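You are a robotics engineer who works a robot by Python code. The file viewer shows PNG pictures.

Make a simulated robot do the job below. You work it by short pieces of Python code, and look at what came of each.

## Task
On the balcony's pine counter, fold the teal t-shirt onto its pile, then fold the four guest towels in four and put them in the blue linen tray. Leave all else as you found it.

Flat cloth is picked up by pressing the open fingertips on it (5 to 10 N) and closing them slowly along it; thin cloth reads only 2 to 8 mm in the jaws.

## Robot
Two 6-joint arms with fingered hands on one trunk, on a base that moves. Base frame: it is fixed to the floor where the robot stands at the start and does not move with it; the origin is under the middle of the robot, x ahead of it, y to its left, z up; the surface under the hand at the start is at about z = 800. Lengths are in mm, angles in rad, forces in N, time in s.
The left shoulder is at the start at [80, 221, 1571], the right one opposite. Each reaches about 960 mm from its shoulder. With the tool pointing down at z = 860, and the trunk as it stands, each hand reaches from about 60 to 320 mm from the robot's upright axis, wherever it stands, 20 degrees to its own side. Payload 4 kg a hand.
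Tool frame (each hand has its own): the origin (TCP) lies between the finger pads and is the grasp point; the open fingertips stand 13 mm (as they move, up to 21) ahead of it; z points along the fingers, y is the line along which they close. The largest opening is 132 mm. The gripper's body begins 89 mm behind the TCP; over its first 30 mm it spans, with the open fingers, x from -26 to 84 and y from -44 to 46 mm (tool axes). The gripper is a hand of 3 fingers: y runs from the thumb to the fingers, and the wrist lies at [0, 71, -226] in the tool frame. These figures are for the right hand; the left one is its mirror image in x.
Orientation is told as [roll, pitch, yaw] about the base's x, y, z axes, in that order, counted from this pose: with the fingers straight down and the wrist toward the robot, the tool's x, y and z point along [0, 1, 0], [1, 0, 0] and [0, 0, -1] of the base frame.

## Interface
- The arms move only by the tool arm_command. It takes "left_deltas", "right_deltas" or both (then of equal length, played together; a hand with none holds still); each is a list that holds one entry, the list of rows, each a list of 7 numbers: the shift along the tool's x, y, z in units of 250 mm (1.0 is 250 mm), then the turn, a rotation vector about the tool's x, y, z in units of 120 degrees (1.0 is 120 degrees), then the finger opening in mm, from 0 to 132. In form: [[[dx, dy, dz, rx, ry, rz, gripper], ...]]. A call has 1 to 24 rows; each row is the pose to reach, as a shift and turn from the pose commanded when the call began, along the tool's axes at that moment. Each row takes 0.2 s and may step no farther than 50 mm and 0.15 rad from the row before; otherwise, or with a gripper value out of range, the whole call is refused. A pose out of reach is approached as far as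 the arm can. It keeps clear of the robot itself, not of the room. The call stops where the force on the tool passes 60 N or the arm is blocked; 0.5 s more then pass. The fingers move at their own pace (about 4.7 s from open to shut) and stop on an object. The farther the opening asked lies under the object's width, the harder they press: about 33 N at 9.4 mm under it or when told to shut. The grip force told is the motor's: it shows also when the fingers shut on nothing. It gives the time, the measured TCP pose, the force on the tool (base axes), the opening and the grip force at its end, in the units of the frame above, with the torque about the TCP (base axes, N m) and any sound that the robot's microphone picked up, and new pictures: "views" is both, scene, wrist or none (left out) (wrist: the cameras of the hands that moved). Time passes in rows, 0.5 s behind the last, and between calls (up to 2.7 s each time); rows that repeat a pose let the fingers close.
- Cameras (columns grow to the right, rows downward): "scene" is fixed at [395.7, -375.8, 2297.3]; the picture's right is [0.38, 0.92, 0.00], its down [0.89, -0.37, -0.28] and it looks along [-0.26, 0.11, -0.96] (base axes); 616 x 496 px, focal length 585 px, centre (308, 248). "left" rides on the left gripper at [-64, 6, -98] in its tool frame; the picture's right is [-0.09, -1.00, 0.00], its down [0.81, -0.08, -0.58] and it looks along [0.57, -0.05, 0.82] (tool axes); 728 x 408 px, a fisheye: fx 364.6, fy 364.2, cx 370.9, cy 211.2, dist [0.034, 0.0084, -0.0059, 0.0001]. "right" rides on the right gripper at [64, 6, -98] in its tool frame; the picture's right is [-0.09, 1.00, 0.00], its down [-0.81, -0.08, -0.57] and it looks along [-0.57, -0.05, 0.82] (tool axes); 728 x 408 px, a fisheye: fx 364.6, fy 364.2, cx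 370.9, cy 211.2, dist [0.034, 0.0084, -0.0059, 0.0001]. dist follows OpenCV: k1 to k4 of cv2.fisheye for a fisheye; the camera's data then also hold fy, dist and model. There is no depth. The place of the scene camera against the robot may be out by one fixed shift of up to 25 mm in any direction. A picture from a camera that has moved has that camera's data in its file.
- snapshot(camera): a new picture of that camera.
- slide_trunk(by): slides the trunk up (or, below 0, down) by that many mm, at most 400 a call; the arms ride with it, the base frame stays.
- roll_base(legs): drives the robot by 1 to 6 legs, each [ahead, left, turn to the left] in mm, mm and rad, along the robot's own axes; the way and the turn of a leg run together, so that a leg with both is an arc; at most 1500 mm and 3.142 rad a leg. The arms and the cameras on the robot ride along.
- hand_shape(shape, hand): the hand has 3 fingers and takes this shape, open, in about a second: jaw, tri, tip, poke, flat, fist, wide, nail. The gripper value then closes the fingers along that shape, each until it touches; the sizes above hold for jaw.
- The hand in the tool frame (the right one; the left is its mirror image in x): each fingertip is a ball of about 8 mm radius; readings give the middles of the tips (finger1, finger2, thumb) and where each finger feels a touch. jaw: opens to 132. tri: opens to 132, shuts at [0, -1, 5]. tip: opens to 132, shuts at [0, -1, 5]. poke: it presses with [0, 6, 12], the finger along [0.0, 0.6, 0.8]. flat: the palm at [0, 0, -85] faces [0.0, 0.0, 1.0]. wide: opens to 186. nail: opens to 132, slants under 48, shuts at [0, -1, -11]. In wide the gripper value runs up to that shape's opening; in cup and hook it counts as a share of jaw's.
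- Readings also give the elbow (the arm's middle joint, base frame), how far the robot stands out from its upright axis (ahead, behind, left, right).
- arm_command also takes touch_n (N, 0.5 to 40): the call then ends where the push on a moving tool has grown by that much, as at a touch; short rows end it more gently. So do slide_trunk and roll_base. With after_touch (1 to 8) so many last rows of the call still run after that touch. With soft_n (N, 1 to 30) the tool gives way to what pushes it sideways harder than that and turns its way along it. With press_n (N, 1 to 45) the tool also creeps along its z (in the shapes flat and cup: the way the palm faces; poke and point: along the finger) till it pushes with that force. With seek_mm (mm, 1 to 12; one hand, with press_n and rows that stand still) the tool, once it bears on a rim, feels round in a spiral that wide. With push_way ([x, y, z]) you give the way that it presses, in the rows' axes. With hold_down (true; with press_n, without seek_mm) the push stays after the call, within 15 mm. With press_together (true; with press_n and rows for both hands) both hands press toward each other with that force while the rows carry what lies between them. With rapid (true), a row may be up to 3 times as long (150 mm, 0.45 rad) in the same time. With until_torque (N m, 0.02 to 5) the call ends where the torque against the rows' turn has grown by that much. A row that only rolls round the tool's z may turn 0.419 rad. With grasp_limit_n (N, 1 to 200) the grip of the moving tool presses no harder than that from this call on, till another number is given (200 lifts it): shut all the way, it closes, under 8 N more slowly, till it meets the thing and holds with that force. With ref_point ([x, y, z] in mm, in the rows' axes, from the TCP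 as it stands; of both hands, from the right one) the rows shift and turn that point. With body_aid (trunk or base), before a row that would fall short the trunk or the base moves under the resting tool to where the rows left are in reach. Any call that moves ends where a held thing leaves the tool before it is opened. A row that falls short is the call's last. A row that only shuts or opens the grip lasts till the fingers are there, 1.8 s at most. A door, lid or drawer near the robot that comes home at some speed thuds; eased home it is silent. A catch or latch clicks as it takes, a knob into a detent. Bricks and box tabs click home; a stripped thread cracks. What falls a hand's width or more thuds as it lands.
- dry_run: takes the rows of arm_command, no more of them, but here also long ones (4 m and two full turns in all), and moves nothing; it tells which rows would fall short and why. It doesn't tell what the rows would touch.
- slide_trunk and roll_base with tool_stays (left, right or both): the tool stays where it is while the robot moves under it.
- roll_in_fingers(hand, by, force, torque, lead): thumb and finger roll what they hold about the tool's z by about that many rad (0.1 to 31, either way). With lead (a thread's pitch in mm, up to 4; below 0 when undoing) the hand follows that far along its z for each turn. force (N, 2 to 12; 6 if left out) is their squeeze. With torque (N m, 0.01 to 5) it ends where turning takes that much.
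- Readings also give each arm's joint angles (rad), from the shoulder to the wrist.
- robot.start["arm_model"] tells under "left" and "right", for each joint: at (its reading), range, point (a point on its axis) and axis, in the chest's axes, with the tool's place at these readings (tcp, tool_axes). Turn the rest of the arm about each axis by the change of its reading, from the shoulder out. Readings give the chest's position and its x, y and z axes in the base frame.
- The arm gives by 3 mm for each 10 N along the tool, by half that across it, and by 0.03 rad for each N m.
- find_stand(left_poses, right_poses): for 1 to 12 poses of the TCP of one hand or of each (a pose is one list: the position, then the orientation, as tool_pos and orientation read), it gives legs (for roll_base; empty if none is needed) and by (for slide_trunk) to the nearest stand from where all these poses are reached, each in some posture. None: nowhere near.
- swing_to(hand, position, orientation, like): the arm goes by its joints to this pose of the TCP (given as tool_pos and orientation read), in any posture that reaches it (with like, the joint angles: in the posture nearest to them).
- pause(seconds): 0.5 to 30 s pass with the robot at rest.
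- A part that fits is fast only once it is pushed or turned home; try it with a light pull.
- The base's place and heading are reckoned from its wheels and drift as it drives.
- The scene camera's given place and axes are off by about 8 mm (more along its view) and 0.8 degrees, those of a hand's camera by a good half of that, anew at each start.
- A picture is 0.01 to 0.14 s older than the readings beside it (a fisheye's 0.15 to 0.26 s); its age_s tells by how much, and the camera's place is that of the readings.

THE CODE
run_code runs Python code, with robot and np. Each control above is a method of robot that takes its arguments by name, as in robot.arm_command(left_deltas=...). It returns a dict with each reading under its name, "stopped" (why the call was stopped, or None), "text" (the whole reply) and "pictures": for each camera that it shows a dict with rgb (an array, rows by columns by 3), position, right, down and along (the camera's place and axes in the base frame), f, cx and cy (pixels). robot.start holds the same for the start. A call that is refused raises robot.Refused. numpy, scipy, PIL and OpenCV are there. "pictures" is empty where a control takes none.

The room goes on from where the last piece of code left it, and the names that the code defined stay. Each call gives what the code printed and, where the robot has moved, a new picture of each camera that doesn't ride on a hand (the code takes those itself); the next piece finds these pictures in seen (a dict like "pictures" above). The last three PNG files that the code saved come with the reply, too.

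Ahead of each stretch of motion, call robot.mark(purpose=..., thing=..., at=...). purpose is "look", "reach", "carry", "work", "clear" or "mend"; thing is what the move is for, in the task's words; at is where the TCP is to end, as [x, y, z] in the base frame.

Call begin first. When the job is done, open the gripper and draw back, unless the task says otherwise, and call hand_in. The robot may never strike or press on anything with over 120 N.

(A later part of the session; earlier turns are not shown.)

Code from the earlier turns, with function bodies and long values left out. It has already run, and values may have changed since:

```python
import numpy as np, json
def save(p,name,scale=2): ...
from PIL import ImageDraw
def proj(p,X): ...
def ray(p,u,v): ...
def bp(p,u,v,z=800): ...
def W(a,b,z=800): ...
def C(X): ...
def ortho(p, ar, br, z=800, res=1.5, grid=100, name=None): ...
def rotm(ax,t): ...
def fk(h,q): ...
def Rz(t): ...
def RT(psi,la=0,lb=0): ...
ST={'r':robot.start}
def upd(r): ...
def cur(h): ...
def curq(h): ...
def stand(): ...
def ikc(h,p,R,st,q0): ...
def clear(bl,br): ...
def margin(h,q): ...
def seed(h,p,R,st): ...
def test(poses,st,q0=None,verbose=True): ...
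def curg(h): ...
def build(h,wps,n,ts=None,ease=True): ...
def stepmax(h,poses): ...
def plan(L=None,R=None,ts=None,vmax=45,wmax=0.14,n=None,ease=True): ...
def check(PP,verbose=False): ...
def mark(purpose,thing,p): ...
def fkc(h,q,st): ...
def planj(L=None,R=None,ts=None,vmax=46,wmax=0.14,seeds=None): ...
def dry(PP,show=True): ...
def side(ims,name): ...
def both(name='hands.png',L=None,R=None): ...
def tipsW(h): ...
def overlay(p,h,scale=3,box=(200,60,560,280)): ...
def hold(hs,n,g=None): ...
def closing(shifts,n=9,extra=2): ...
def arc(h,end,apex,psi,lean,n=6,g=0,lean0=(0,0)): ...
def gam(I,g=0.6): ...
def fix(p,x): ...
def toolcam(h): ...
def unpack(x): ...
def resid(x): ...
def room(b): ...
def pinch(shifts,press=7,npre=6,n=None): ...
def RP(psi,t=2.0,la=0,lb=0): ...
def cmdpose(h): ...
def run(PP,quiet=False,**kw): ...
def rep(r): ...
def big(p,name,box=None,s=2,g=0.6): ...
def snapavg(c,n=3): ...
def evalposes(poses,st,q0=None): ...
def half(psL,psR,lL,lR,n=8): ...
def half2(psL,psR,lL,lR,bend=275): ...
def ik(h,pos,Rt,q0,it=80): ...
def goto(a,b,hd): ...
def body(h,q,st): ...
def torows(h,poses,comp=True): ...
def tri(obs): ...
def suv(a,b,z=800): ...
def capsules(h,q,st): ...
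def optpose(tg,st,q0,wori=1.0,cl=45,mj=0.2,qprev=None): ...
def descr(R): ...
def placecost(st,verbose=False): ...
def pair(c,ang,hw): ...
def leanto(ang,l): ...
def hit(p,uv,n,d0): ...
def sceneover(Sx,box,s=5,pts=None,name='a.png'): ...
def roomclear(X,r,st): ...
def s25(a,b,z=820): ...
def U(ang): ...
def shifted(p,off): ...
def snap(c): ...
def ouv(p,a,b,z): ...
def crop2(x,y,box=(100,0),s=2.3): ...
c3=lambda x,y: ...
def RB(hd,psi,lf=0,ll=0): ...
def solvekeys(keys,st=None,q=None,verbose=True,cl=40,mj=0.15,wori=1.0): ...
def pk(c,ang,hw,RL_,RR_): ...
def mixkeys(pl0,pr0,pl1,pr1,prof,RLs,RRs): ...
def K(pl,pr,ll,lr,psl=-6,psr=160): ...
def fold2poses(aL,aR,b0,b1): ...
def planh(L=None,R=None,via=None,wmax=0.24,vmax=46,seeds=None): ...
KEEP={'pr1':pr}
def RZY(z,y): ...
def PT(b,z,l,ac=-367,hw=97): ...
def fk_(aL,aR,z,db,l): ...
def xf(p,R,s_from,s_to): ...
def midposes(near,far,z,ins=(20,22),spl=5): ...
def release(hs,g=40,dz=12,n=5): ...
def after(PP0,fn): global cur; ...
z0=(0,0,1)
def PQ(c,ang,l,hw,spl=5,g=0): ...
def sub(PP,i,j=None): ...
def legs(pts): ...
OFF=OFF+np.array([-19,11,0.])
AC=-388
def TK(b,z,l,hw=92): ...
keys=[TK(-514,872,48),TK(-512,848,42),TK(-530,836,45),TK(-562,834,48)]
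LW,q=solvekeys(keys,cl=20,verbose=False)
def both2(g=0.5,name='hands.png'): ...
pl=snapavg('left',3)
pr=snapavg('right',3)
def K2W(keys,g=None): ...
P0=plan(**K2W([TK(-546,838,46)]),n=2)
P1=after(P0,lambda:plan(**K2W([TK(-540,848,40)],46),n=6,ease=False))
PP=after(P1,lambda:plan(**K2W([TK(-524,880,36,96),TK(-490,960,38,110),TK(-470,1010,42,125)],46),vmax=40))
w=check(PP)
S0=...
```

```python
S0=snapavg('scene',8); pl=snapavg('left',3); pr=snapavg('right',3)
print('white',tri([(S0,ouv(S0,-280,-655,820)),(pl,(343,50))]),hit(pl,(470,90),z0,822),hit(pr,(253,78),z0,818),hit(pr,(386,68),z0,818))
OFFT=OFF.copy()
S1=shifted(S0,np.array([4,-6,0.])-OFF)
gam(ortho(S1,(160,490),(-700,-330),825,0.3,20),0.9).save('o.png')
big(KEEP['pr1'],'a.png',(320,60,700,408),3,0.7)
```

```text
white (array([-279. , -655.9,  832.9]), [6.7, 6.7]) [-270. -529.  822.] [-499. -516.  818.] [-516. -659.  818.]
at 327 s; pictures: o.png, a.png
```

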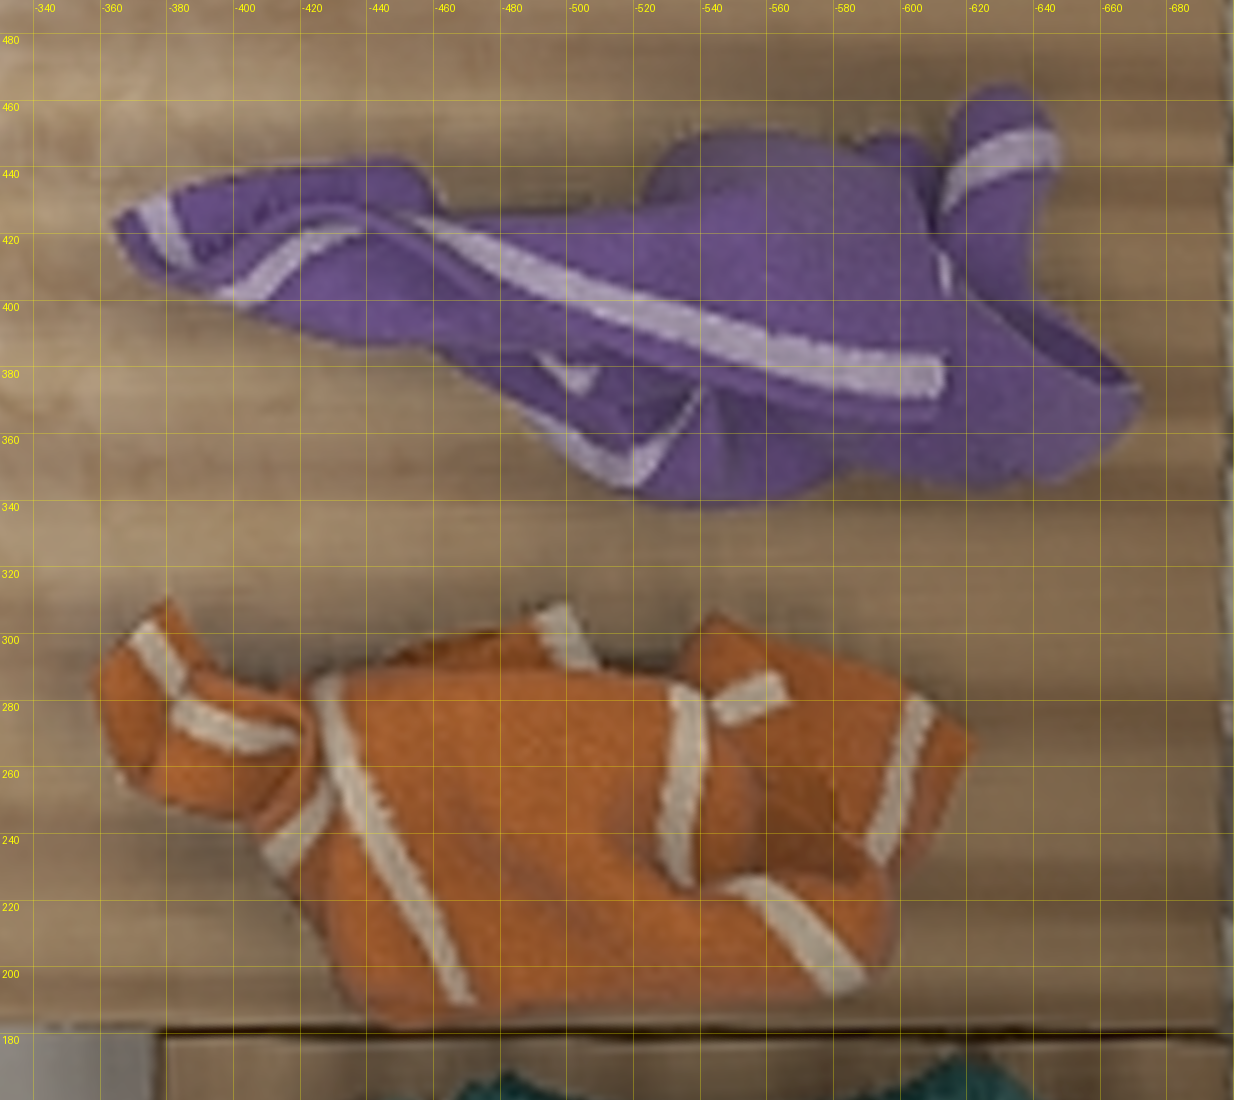

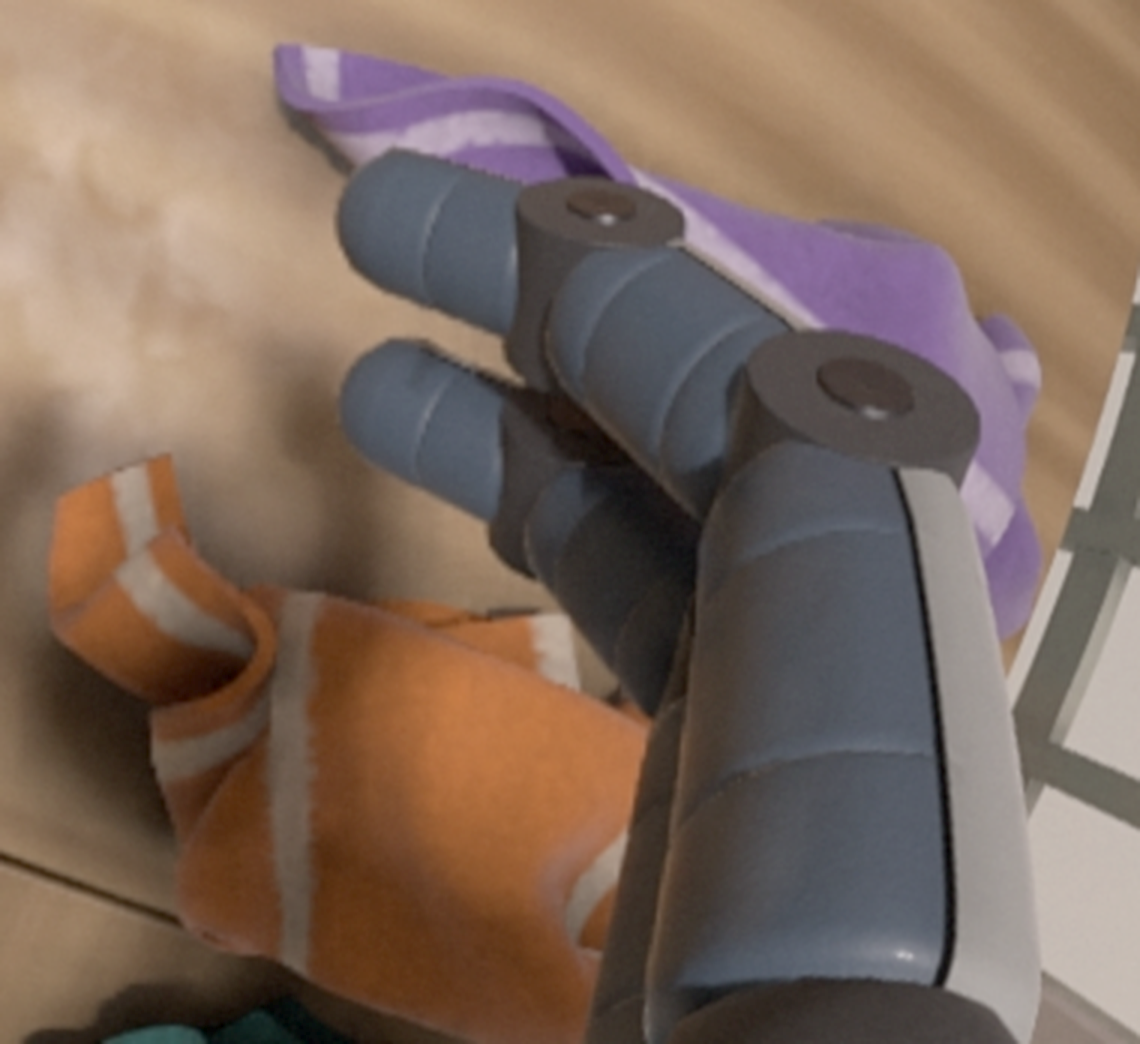

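```python
mark('reach','purple guest towel',[383,-242,1010])
r=upd(robot.roll_base(legs=legs([(-225,0,-48),(-75,-60,-4)]))); rep(r); print(stand())
S0=snapavg('scene',4); pl=snapavg('left',2); pr=snapavg('right',3)
big(pr,'a.png',None,2,0.7)
def tipsover(S,box,s=6,name='o.png'):
    I=big(S,None,box,s,0.8); d=ImageDraw.Draw(I)
    for h in ('left','right'):
        p,R=cur(h)
        for t in ST['r'][h+'_fingertips']:
            u=(ouv(S,*(p+R@np.array(t,float)))-np.array(box[:2]))*s; d.ellipse([u[0]-3,u[1]-3,u[0]+3,u[1]+3],fill=(255,0,0))
    I.save(name)
tipsover(S0,(250,310,440,410))
```

```text
t=331.7 stopped=None
  l p=[ 384.8   39.3 1011.3] psi=-1 z=[ 0.67 -0.1  -0.74] F=[-0.9 -2.2  1.3] w=45.9 gf=0.1
  r p=[ 381.9 -209.  1010.2] psi=-1 z=[ 0.67  0.07 -0.74] F=[-0.7  0.4  0. ] w=45.9 gf=0.1 
(np.float64(-69.5037605576541), np.float64(-57.93002044142818), np.float64(-1.396621883321632), np.float64(1586.0))
at 332 s; pictures: scene, a.png, o.png
```

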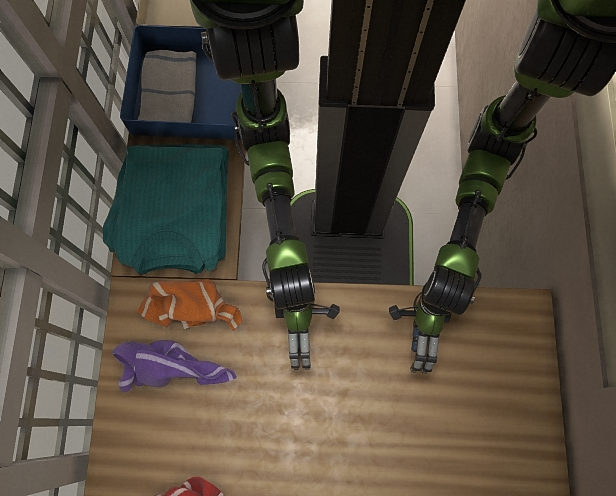

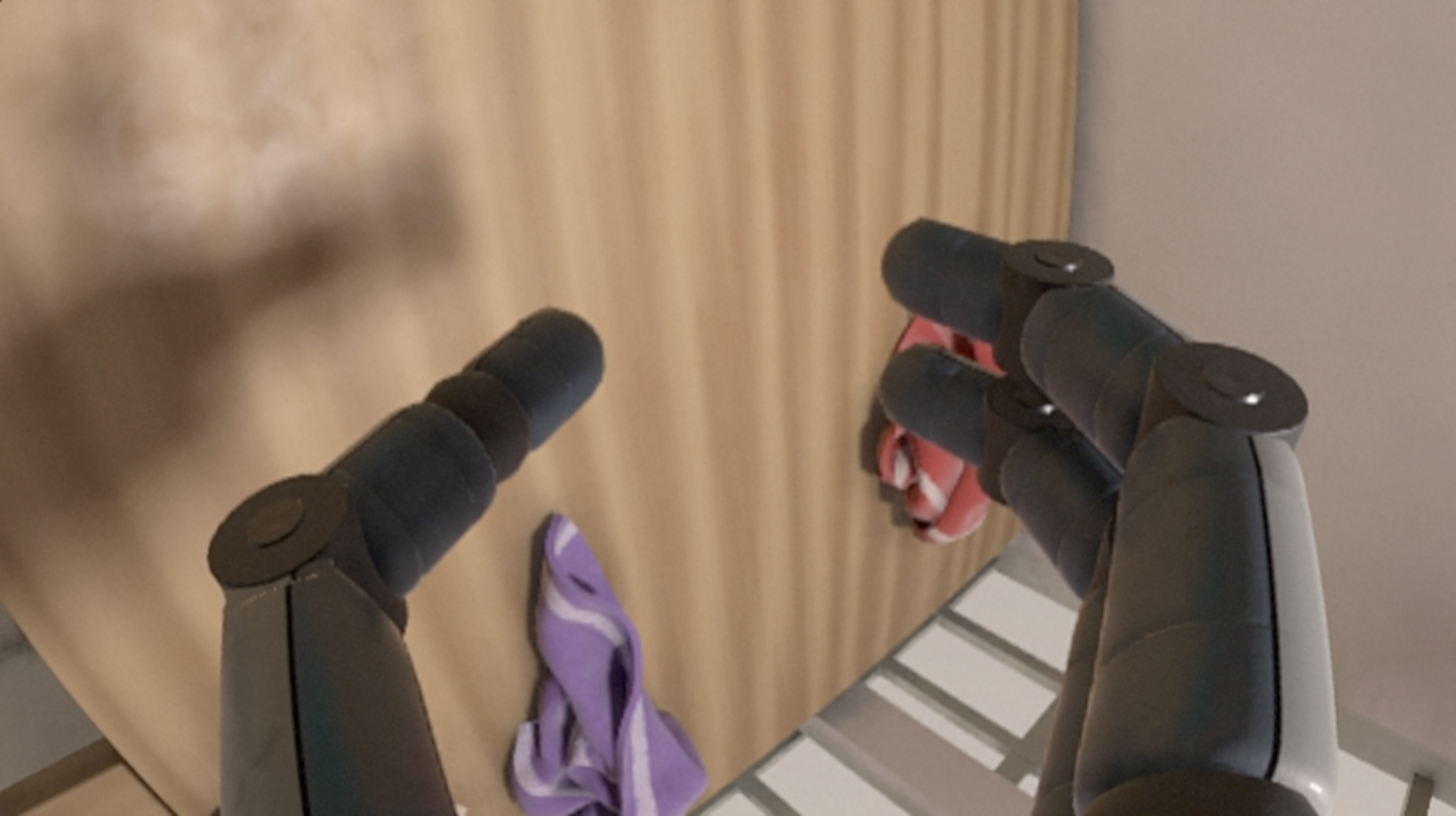

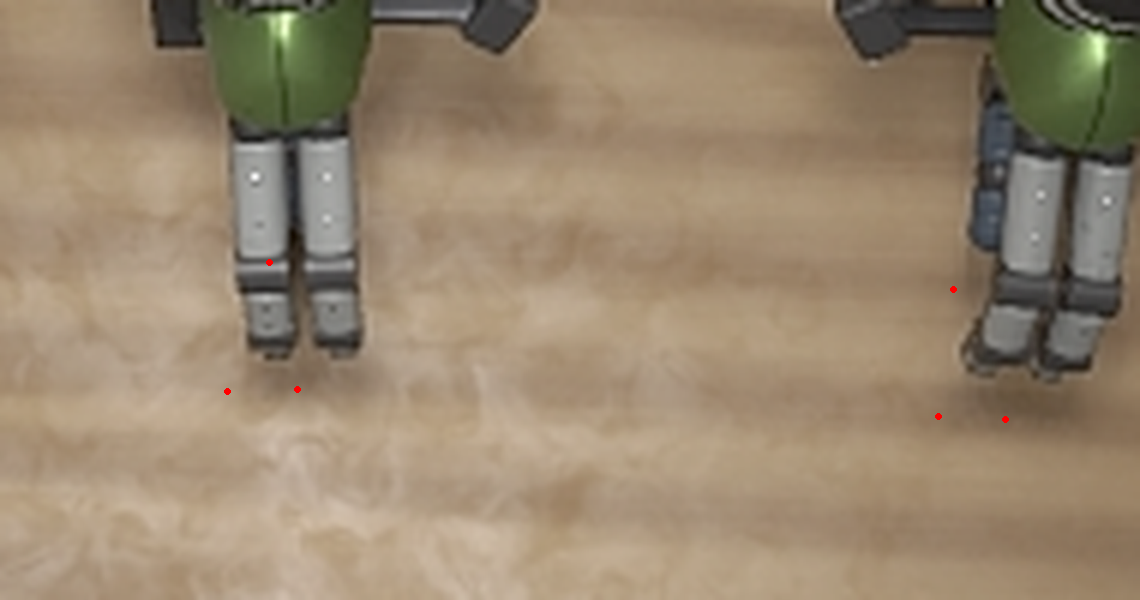

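```python
OFF=np.array([6.5,-10,0.]); S0=snapavg('scene',6)
ortho(S0,(360,480),(-480,-340),815,0.15,20).save('o.png'); big(pr,'a.png',(240,240,370,400),7,0.7)
for nm,ab,uv,uv1 in [('C1',(426,-369),(559/2,514/2),(320+276/3,60+46/3))]:
    print(nm,tri([(S0,ouv(S0,*ab,815)),(pr,uv)]), tri([(shifted(S0,np.array([4,-6,0.])-OFF),ouv(S0,*ab,815)),(KEEP['pr1'],uv1)]))
```

```text
C1 (array([ 422.2, -372.8,  801.1]), [3.7, 3.7]) (array([ 422.8, -365.5,  804.4]), [0.9, 0.9])
at 332 s; pictures: o.png, a.png
```

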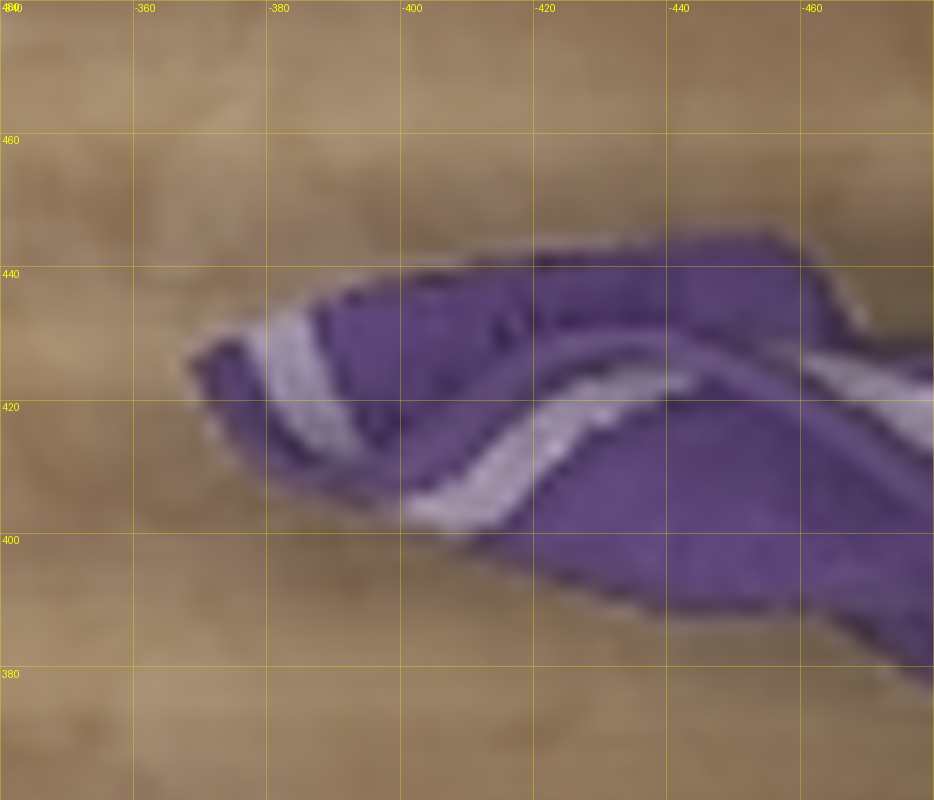

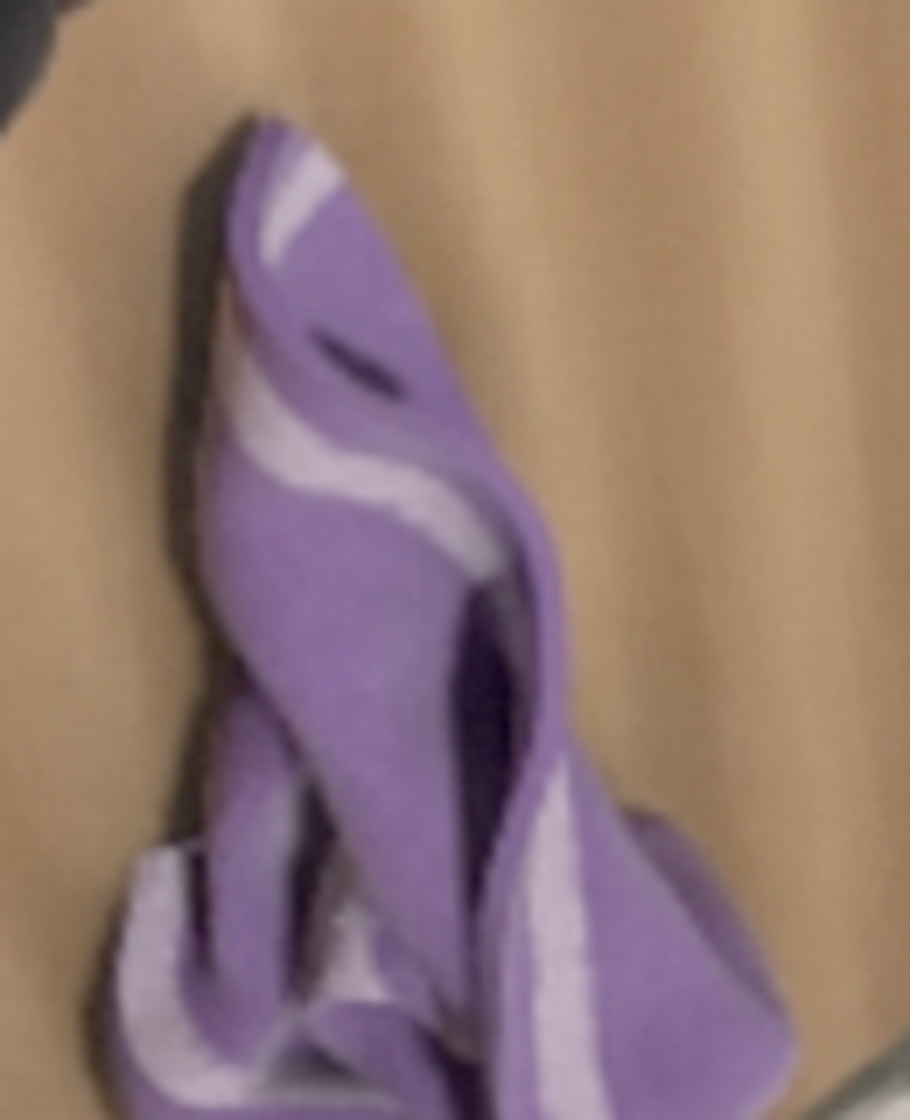

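```python
keys=[{'left':((330,-30,1120),RT(30,-48,48),44),'right':((322,-580,905),RT(-5,-35,8),40)}]
LW,q=solvekeys(keys)
test([{'right':(np.array([385,-585,850.]),RT(-5,-35,8))}],stand(),q)
PP=plan(L=LW['left'],R=[(np.array([350,-420,975.]),RT(-3,-39,4),40)]+LW['right'],vmax=44)
w=check(PP)
if w['e']<2 and w['clr']>25 and w['W']>25 and dry(PP,False):
    mark('reach','purple guest towel',[322,-580,905]); run(PP)
    S0=snapavg('scene',4); ortho(S0,(300,480),(-700,-460),850,0.25,20).save('o.png'); pr=snapavg('right',3); big(pr,'a.png',None,2,0.7)
```

```text
0 [('l', [330, -30, 1120], (30, -48, 48), [0.0, -0.4, 2.1, 1.1, -1.6, 0.2]), ('r', [322, -580, 905], (-5, -35, 8), [0.8, -0.0, 1.5, -0.1, -1.5, -0.7])] 302
r [ 385 -585  850] e=0 q=[ 0.7  0.2  1.  -0.1 -1.3 -0.6] m=0.76 {'L': 661, 'B': 552, 'W': 83, 'Z': 100}
rows 12 {'e': 0.01, 'clr': 120.36, 'm': 0.33, 'L': 201.0, 'B': 563.0, 'W': 88.0, 'Z': 155.0, 'dq': 0.13} {'left': array([ 0. , -0.4,  2.1,  1.1, -1.6,  0.2]), 'right': array([ 0.8, -0. ,  1.5, -0.1, -1.5, -0.7])}
t=334.7 stopped=None
  l p=[ 331.   -30.  1120.2] psi=39 z=[ 0.65 -0.66 -0.38] F=[-1.6 -1.6  1.1] w=44.1 gf=0.1
  r p=[ 322.1 -579.8  904.4] psi=-3 z=[ 0.57 -0.13 -0.81] F=[-0.7  0.3  1.3] w=39.9 gf=0.1
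at 335 s; pictures: scene, o.png, a.png
```

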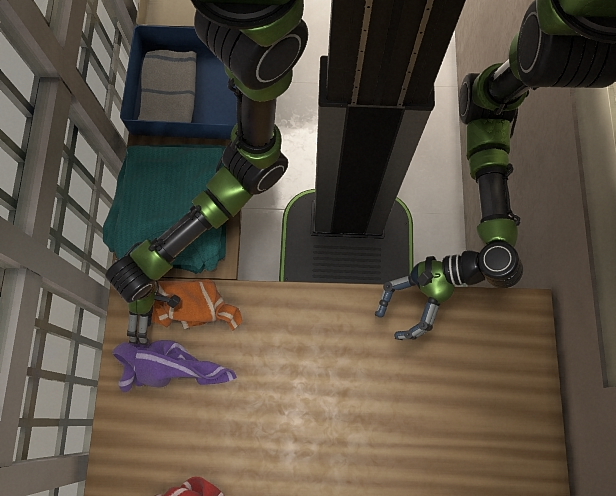

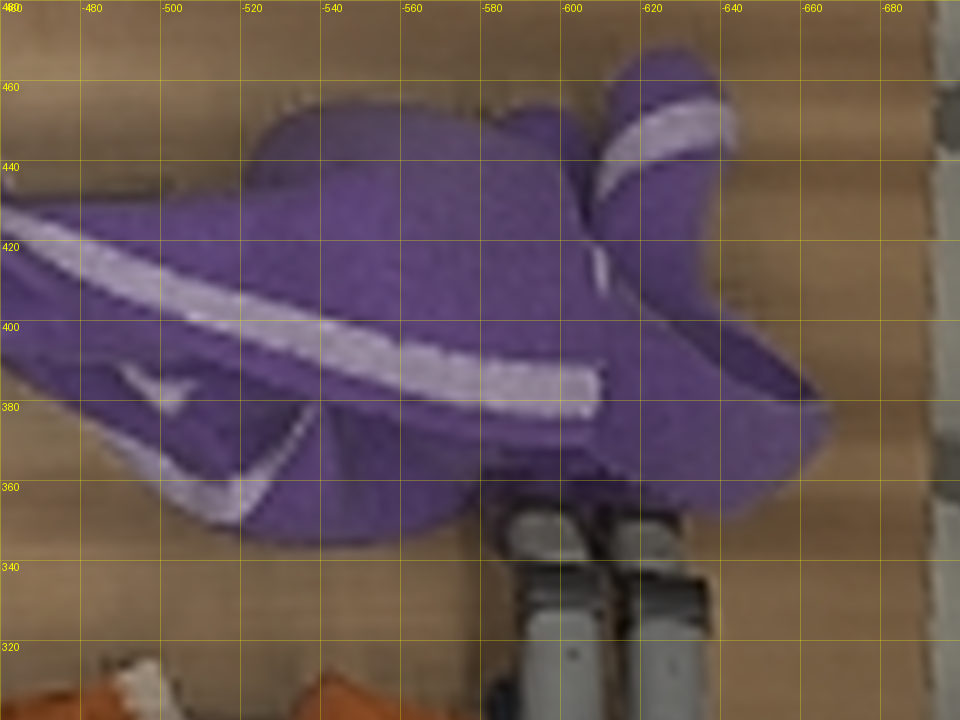

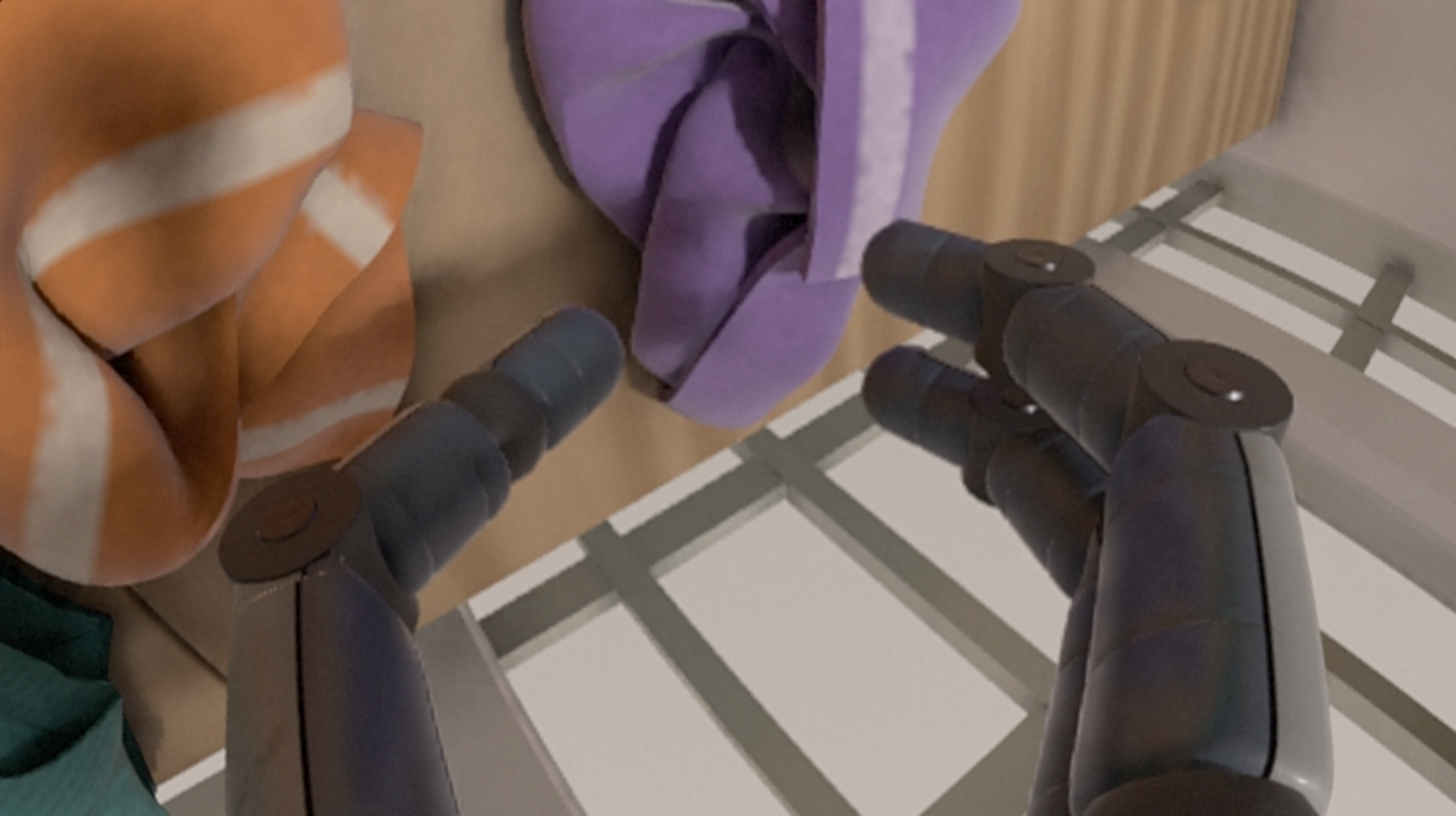

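```python
for nm,ab,uv in [('C2',(368,-608),(808,280)),('stripe end',(382,-609),(850,276)),('tip',(377,-668),(725,428))]:
    print(nm,tri([(S0,ouv(S0,*ab,850)),(pr,(uv[0]/2,uv[1]/2))]))
for v,a in ((230,370),(180,372),(100,375),(20,379)): print(hit(pr,((812+(280-v)*0.055)/2,v/2),(1,0,0),a))
print('stripe',[hit(pr,(u/2,v/2),(1,0,0),a).tolist() for u,v,a in ((875,200,386),(887,100,389))])
big(pr,'a.png',(300,0,500,220),5,0.5)
```

```text
C2 (array([ 369. , -605.2,  861.4]), [0.6, 0.6])
stripe end (array([ 382.2, -607.4,  862.7]), [2.3, 2.3])
tip (array([ 368.8, -686.5,  807.1]), [5.7, 5.7])
[ 370. -591.  865.]
[ 372. -579.  865.]
[ 375. -560.  865.]
[ 379. -543.  864.]
stripe [[386.0, -588.0, 869.0], [389.0, -562.0, 871.0]]
at 335 s; pictures: a.png
```

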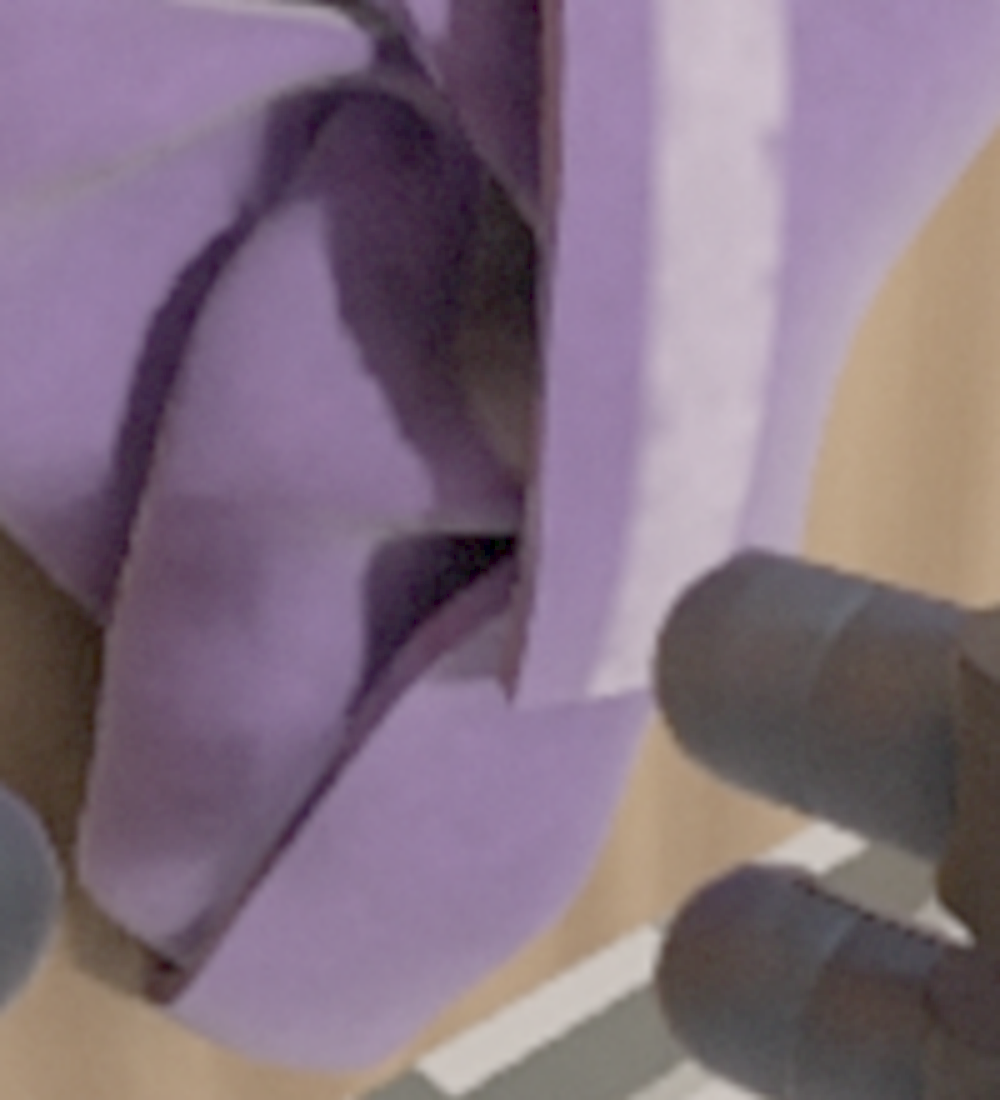

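```python
Rg=RT(-3,-50,4)
P0=plan(R=[(np.array([352,-582,875.]),Rg,28),(np.array([390,-584,873.]),Rg,28)],vmax=18)
PP=after(P0,lambda:{'right':[(np.array([390,-584,873.]),Rg,max(0,28-8*(i+1))) for i in range(6)]})
w=check(PP)
if w['e']<2 and w['W']>25 and dry(PP,False):
    mark('reach','purple guest towel',[390,-584,873]); r=run(PP)
    pr=snapavg('right',2); big(pr,'a.png',None,2,0.6)
```

```text
rows 12 {'e': 0.17, 'clr': 303.62, 'm': 0.64, 'L': 215.0, 'B': 564.0, 'W': 70.0, 'Z': 104.0, 'dq': 0.12} {'right': array([ 0.8,  0.1,  1.1,  0.1, -1.1, -0.8])}
t=337.9 stopped=None
  l p=[ 331.   -30.1 1120. ] psi=39 z=[ 0.65 -0.66 -0.38] F=[-1.8 -1.6  1.2] w=44.1 gf=0.1
  r p=[ 390.2 -584.3  872.7] psi=-2 z=[ 0.76 -0.07 -0.64] F=[-1.2  0.2  0.7] w=14.7 gf=33.0
at 338 s; pictures: scene, a.png
```

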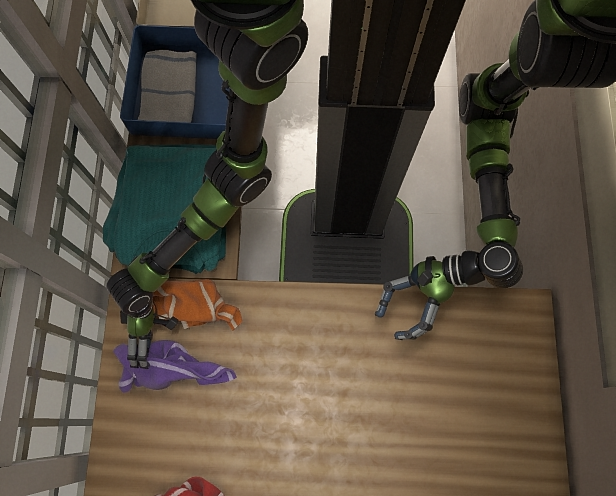

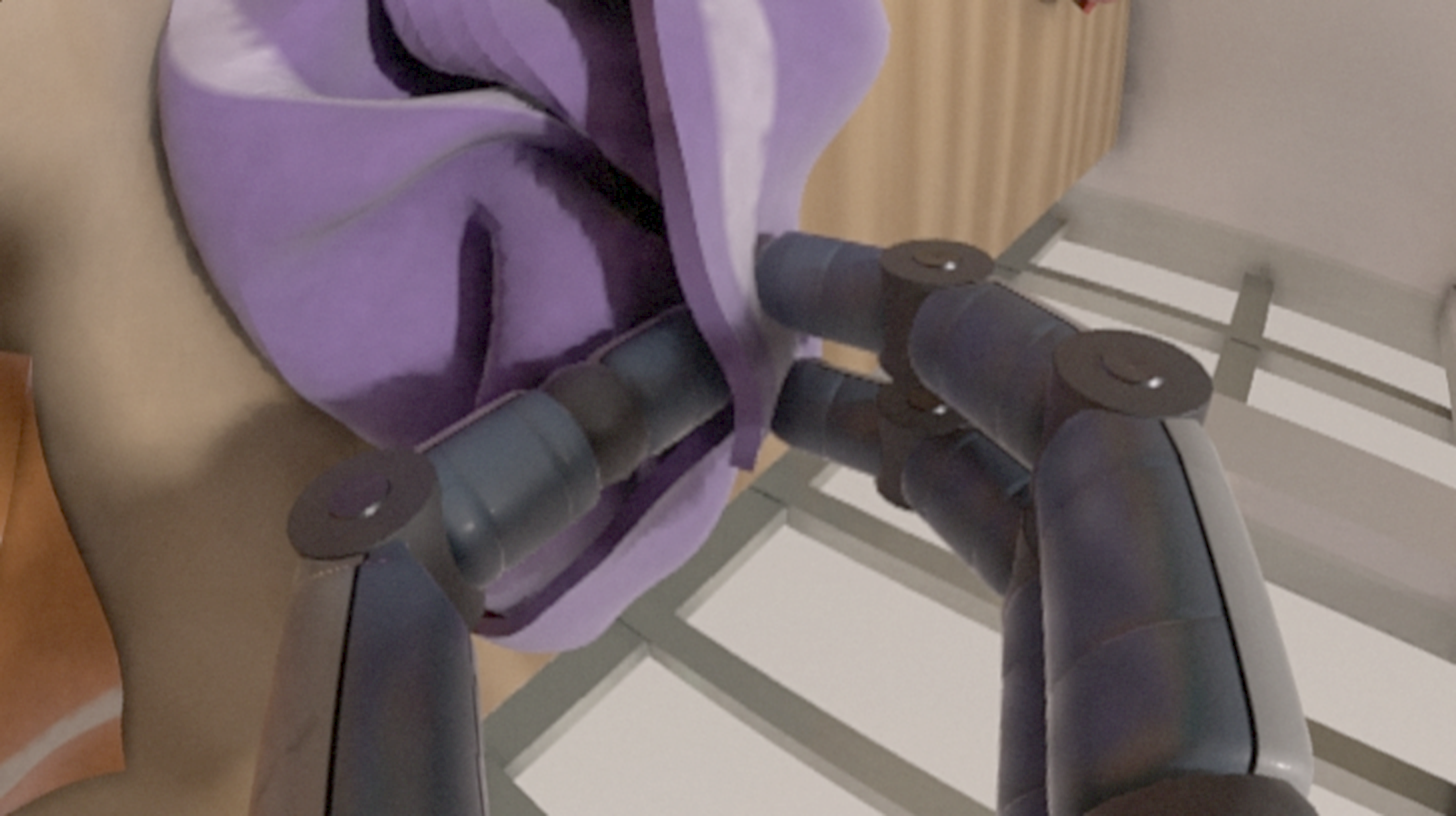

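```python
P0=plan(R=[(np.array([388,-580,874.]),Rg,26),(np.array([385,-568,875.]),Rg,26),(np.array([386,-570,886.]),Rg,26),(np.array([391,-584,889.]),Rg,26)],n=9,ease=False)
mark('mend','purple guest towel',[391,-584,889]); r=run(P0)
pr=snapavg('right',2); big(pr,'a.png',None,2,0.6)
```

```text
t=340.2 stopped=None
  l p=[ 331.1  -30.1 1120. ] psi=39 z=[ 0.65 -0.66 -0.38] F=[-1.3 -1.2  1.6] w=44.1 gf=0.0
  r p=[ 390.7 -583.7  889.2] psi=-2 z=[ 0.76 -0.06 -0.64] F=[-1.   0.5  0.3] w=24.6 gf=0.0
at 340 s; pictures: scene, a.png
```

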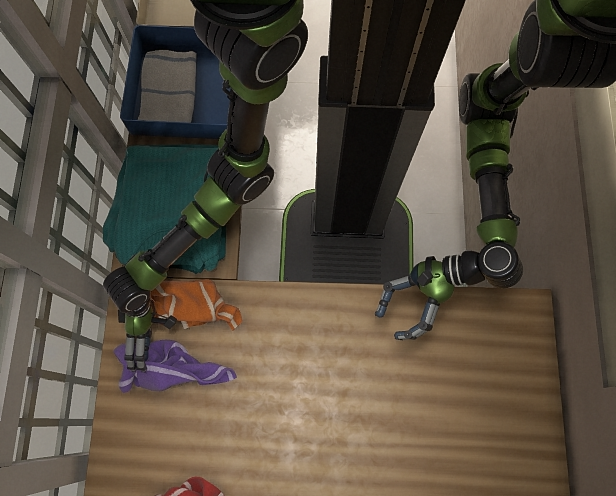

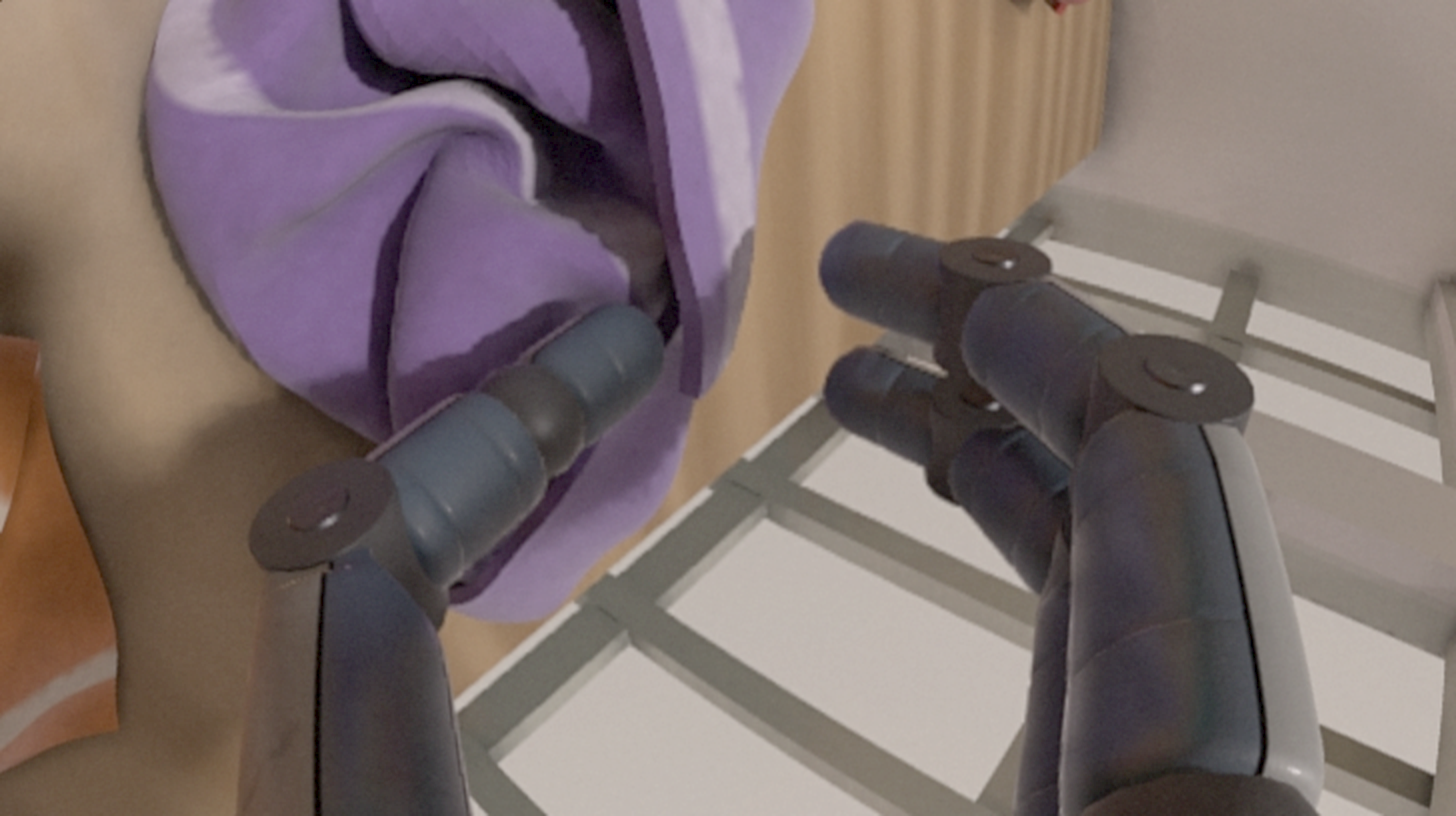

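```python
S0=snapavg('scene',6); ortho(S0,(300,480),(-700,-460),870,0.25,20).save('o.png')
p,R=cur('right'); print('tips',[(p+R@np.array(t)).round(1) for t in ST['r']['right_fingertips']])
for a in (380,390,400,410): print(a,'corner',hit(pr,(692/2,397/2),(1,0,0),a),'edge',hit(pr,(682/2,280/2),(1,0,0),a),hit(pr,(655/2,130/2),(1,0,0),a),hit(pr,(630/2,10/2),(1,0,0),a))
big(pr,'a.png',(260,100,440,260),6,0.5)
```

```text
tips [array([ 409.8, -572.7,  901.9]), array([ 407.9, -597.1,  901.1]), array([ 379.1, -583.5,  869.9])]
380 corner [ 380. -587.  887.] edge [ 380. -566.  889.] [ 380. -544.  889.] [ 380. -528.  888.]
390 corner [ 390. -598.  875.] edge [ 390. -573.  878.] [ 390. -548.  878.] [ 390. -530.  877.]
400 corner [ 400. -609.  864.] edge [ 400. -581.  867.] [ 400. -552.  866.] [ 400. -531.  865.]
410 corner [ 410. -620.  852.] edge [ 410. -588.  856.] [ 410. -556.  855.] [ 410. -532.  854.]
at 340 s; pictures: o.png, a.png
```

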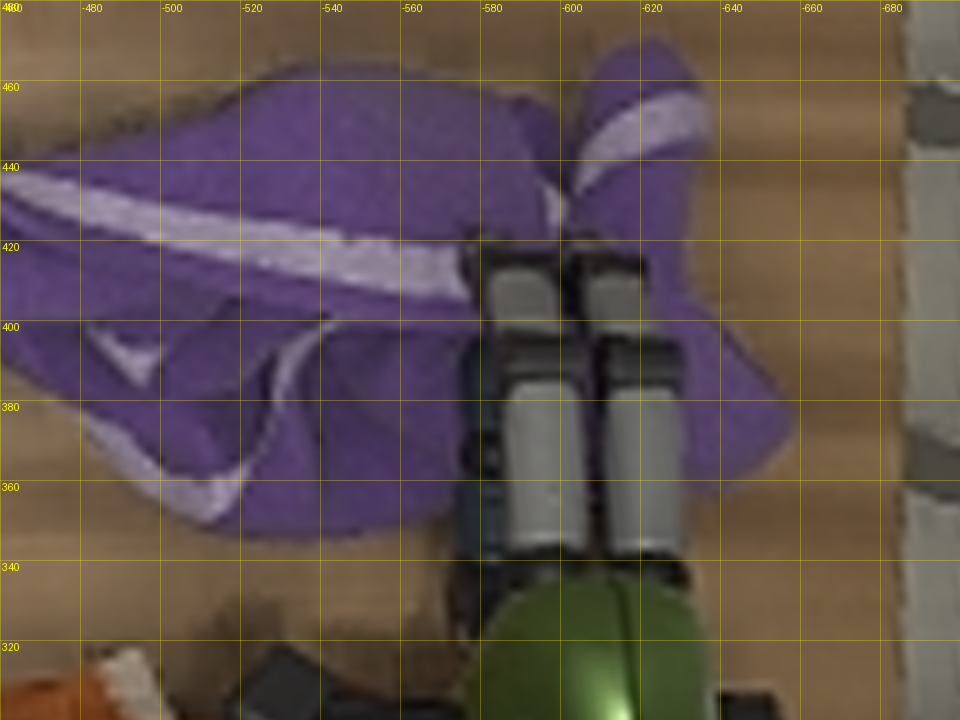

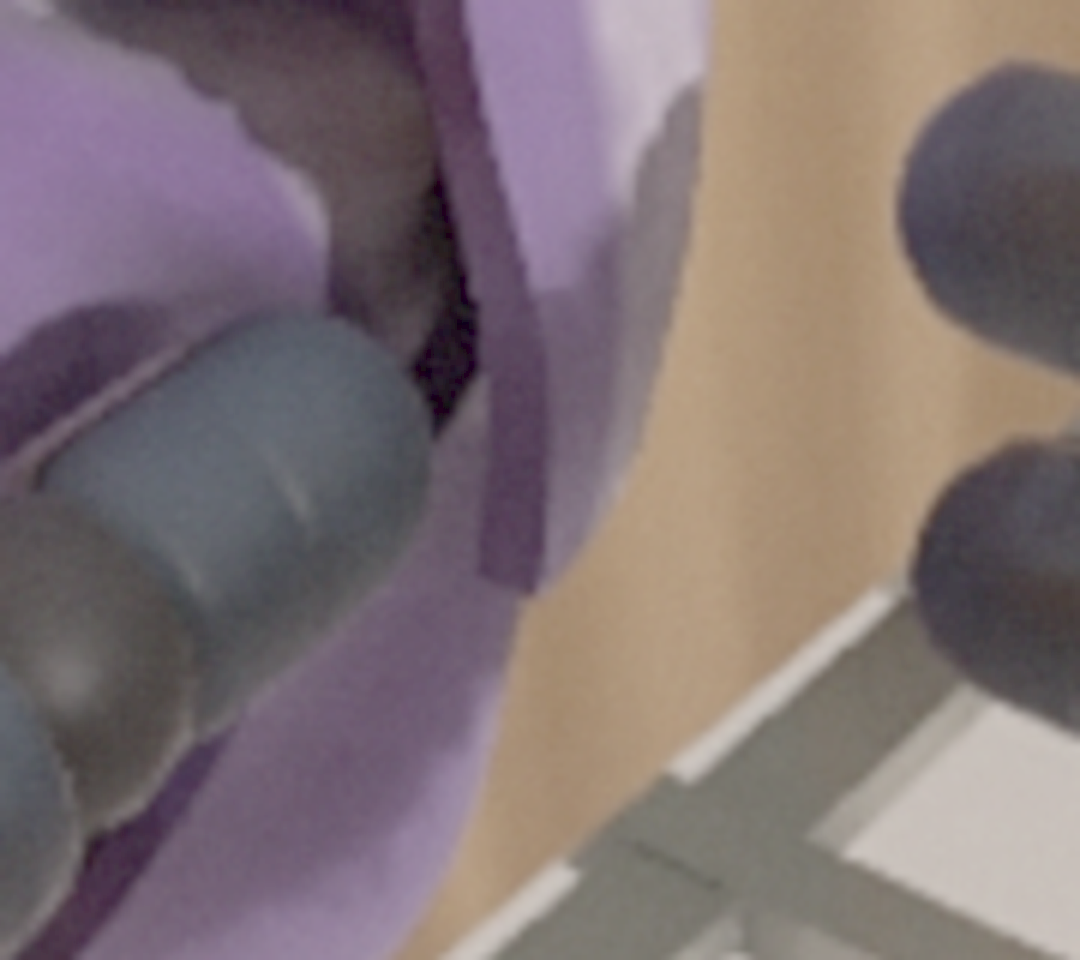

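```python
P0=plan(R=[(np.array([396,-576,878.]),Rg,26),(np.array([418,-575,877.]),Rg,26)],vmax=13)
PP=after(P0,lambda:{'right':[(np.array([418,-575,877.]),Rg,max(0,26-8*(i+1))) for i in range(5)]})
mark('mend','purple guest towel',[418,-575,877]); r=run(PP)
pr=snapavg('right',2); big(pr,'a.png',None,2,0.6)
```

```text
t=343.3 stopped=stopped in row 9 (right hand): the held thing left the tool; the commanded pose is now the measured one
  l p=[ 331.   -30.1 1120. ] psi=39 z=[ 0.65 -0.66 -0.38] F=[-1.6 -1.6  1.3] w=44.1 gf=0.0
  r p=[ 418.5 -575.5  877.6] psi=-2 z=[ 0.77 -0.06 -0.64] F=[-1.1  0.3  0.4] w=0.0 gf=0.1 {'stopped in row 9 (right hand)': 'the held thing left the tool; the commanded pose is now the measured one'}
at 343 s; pictures: scene, a.png
```

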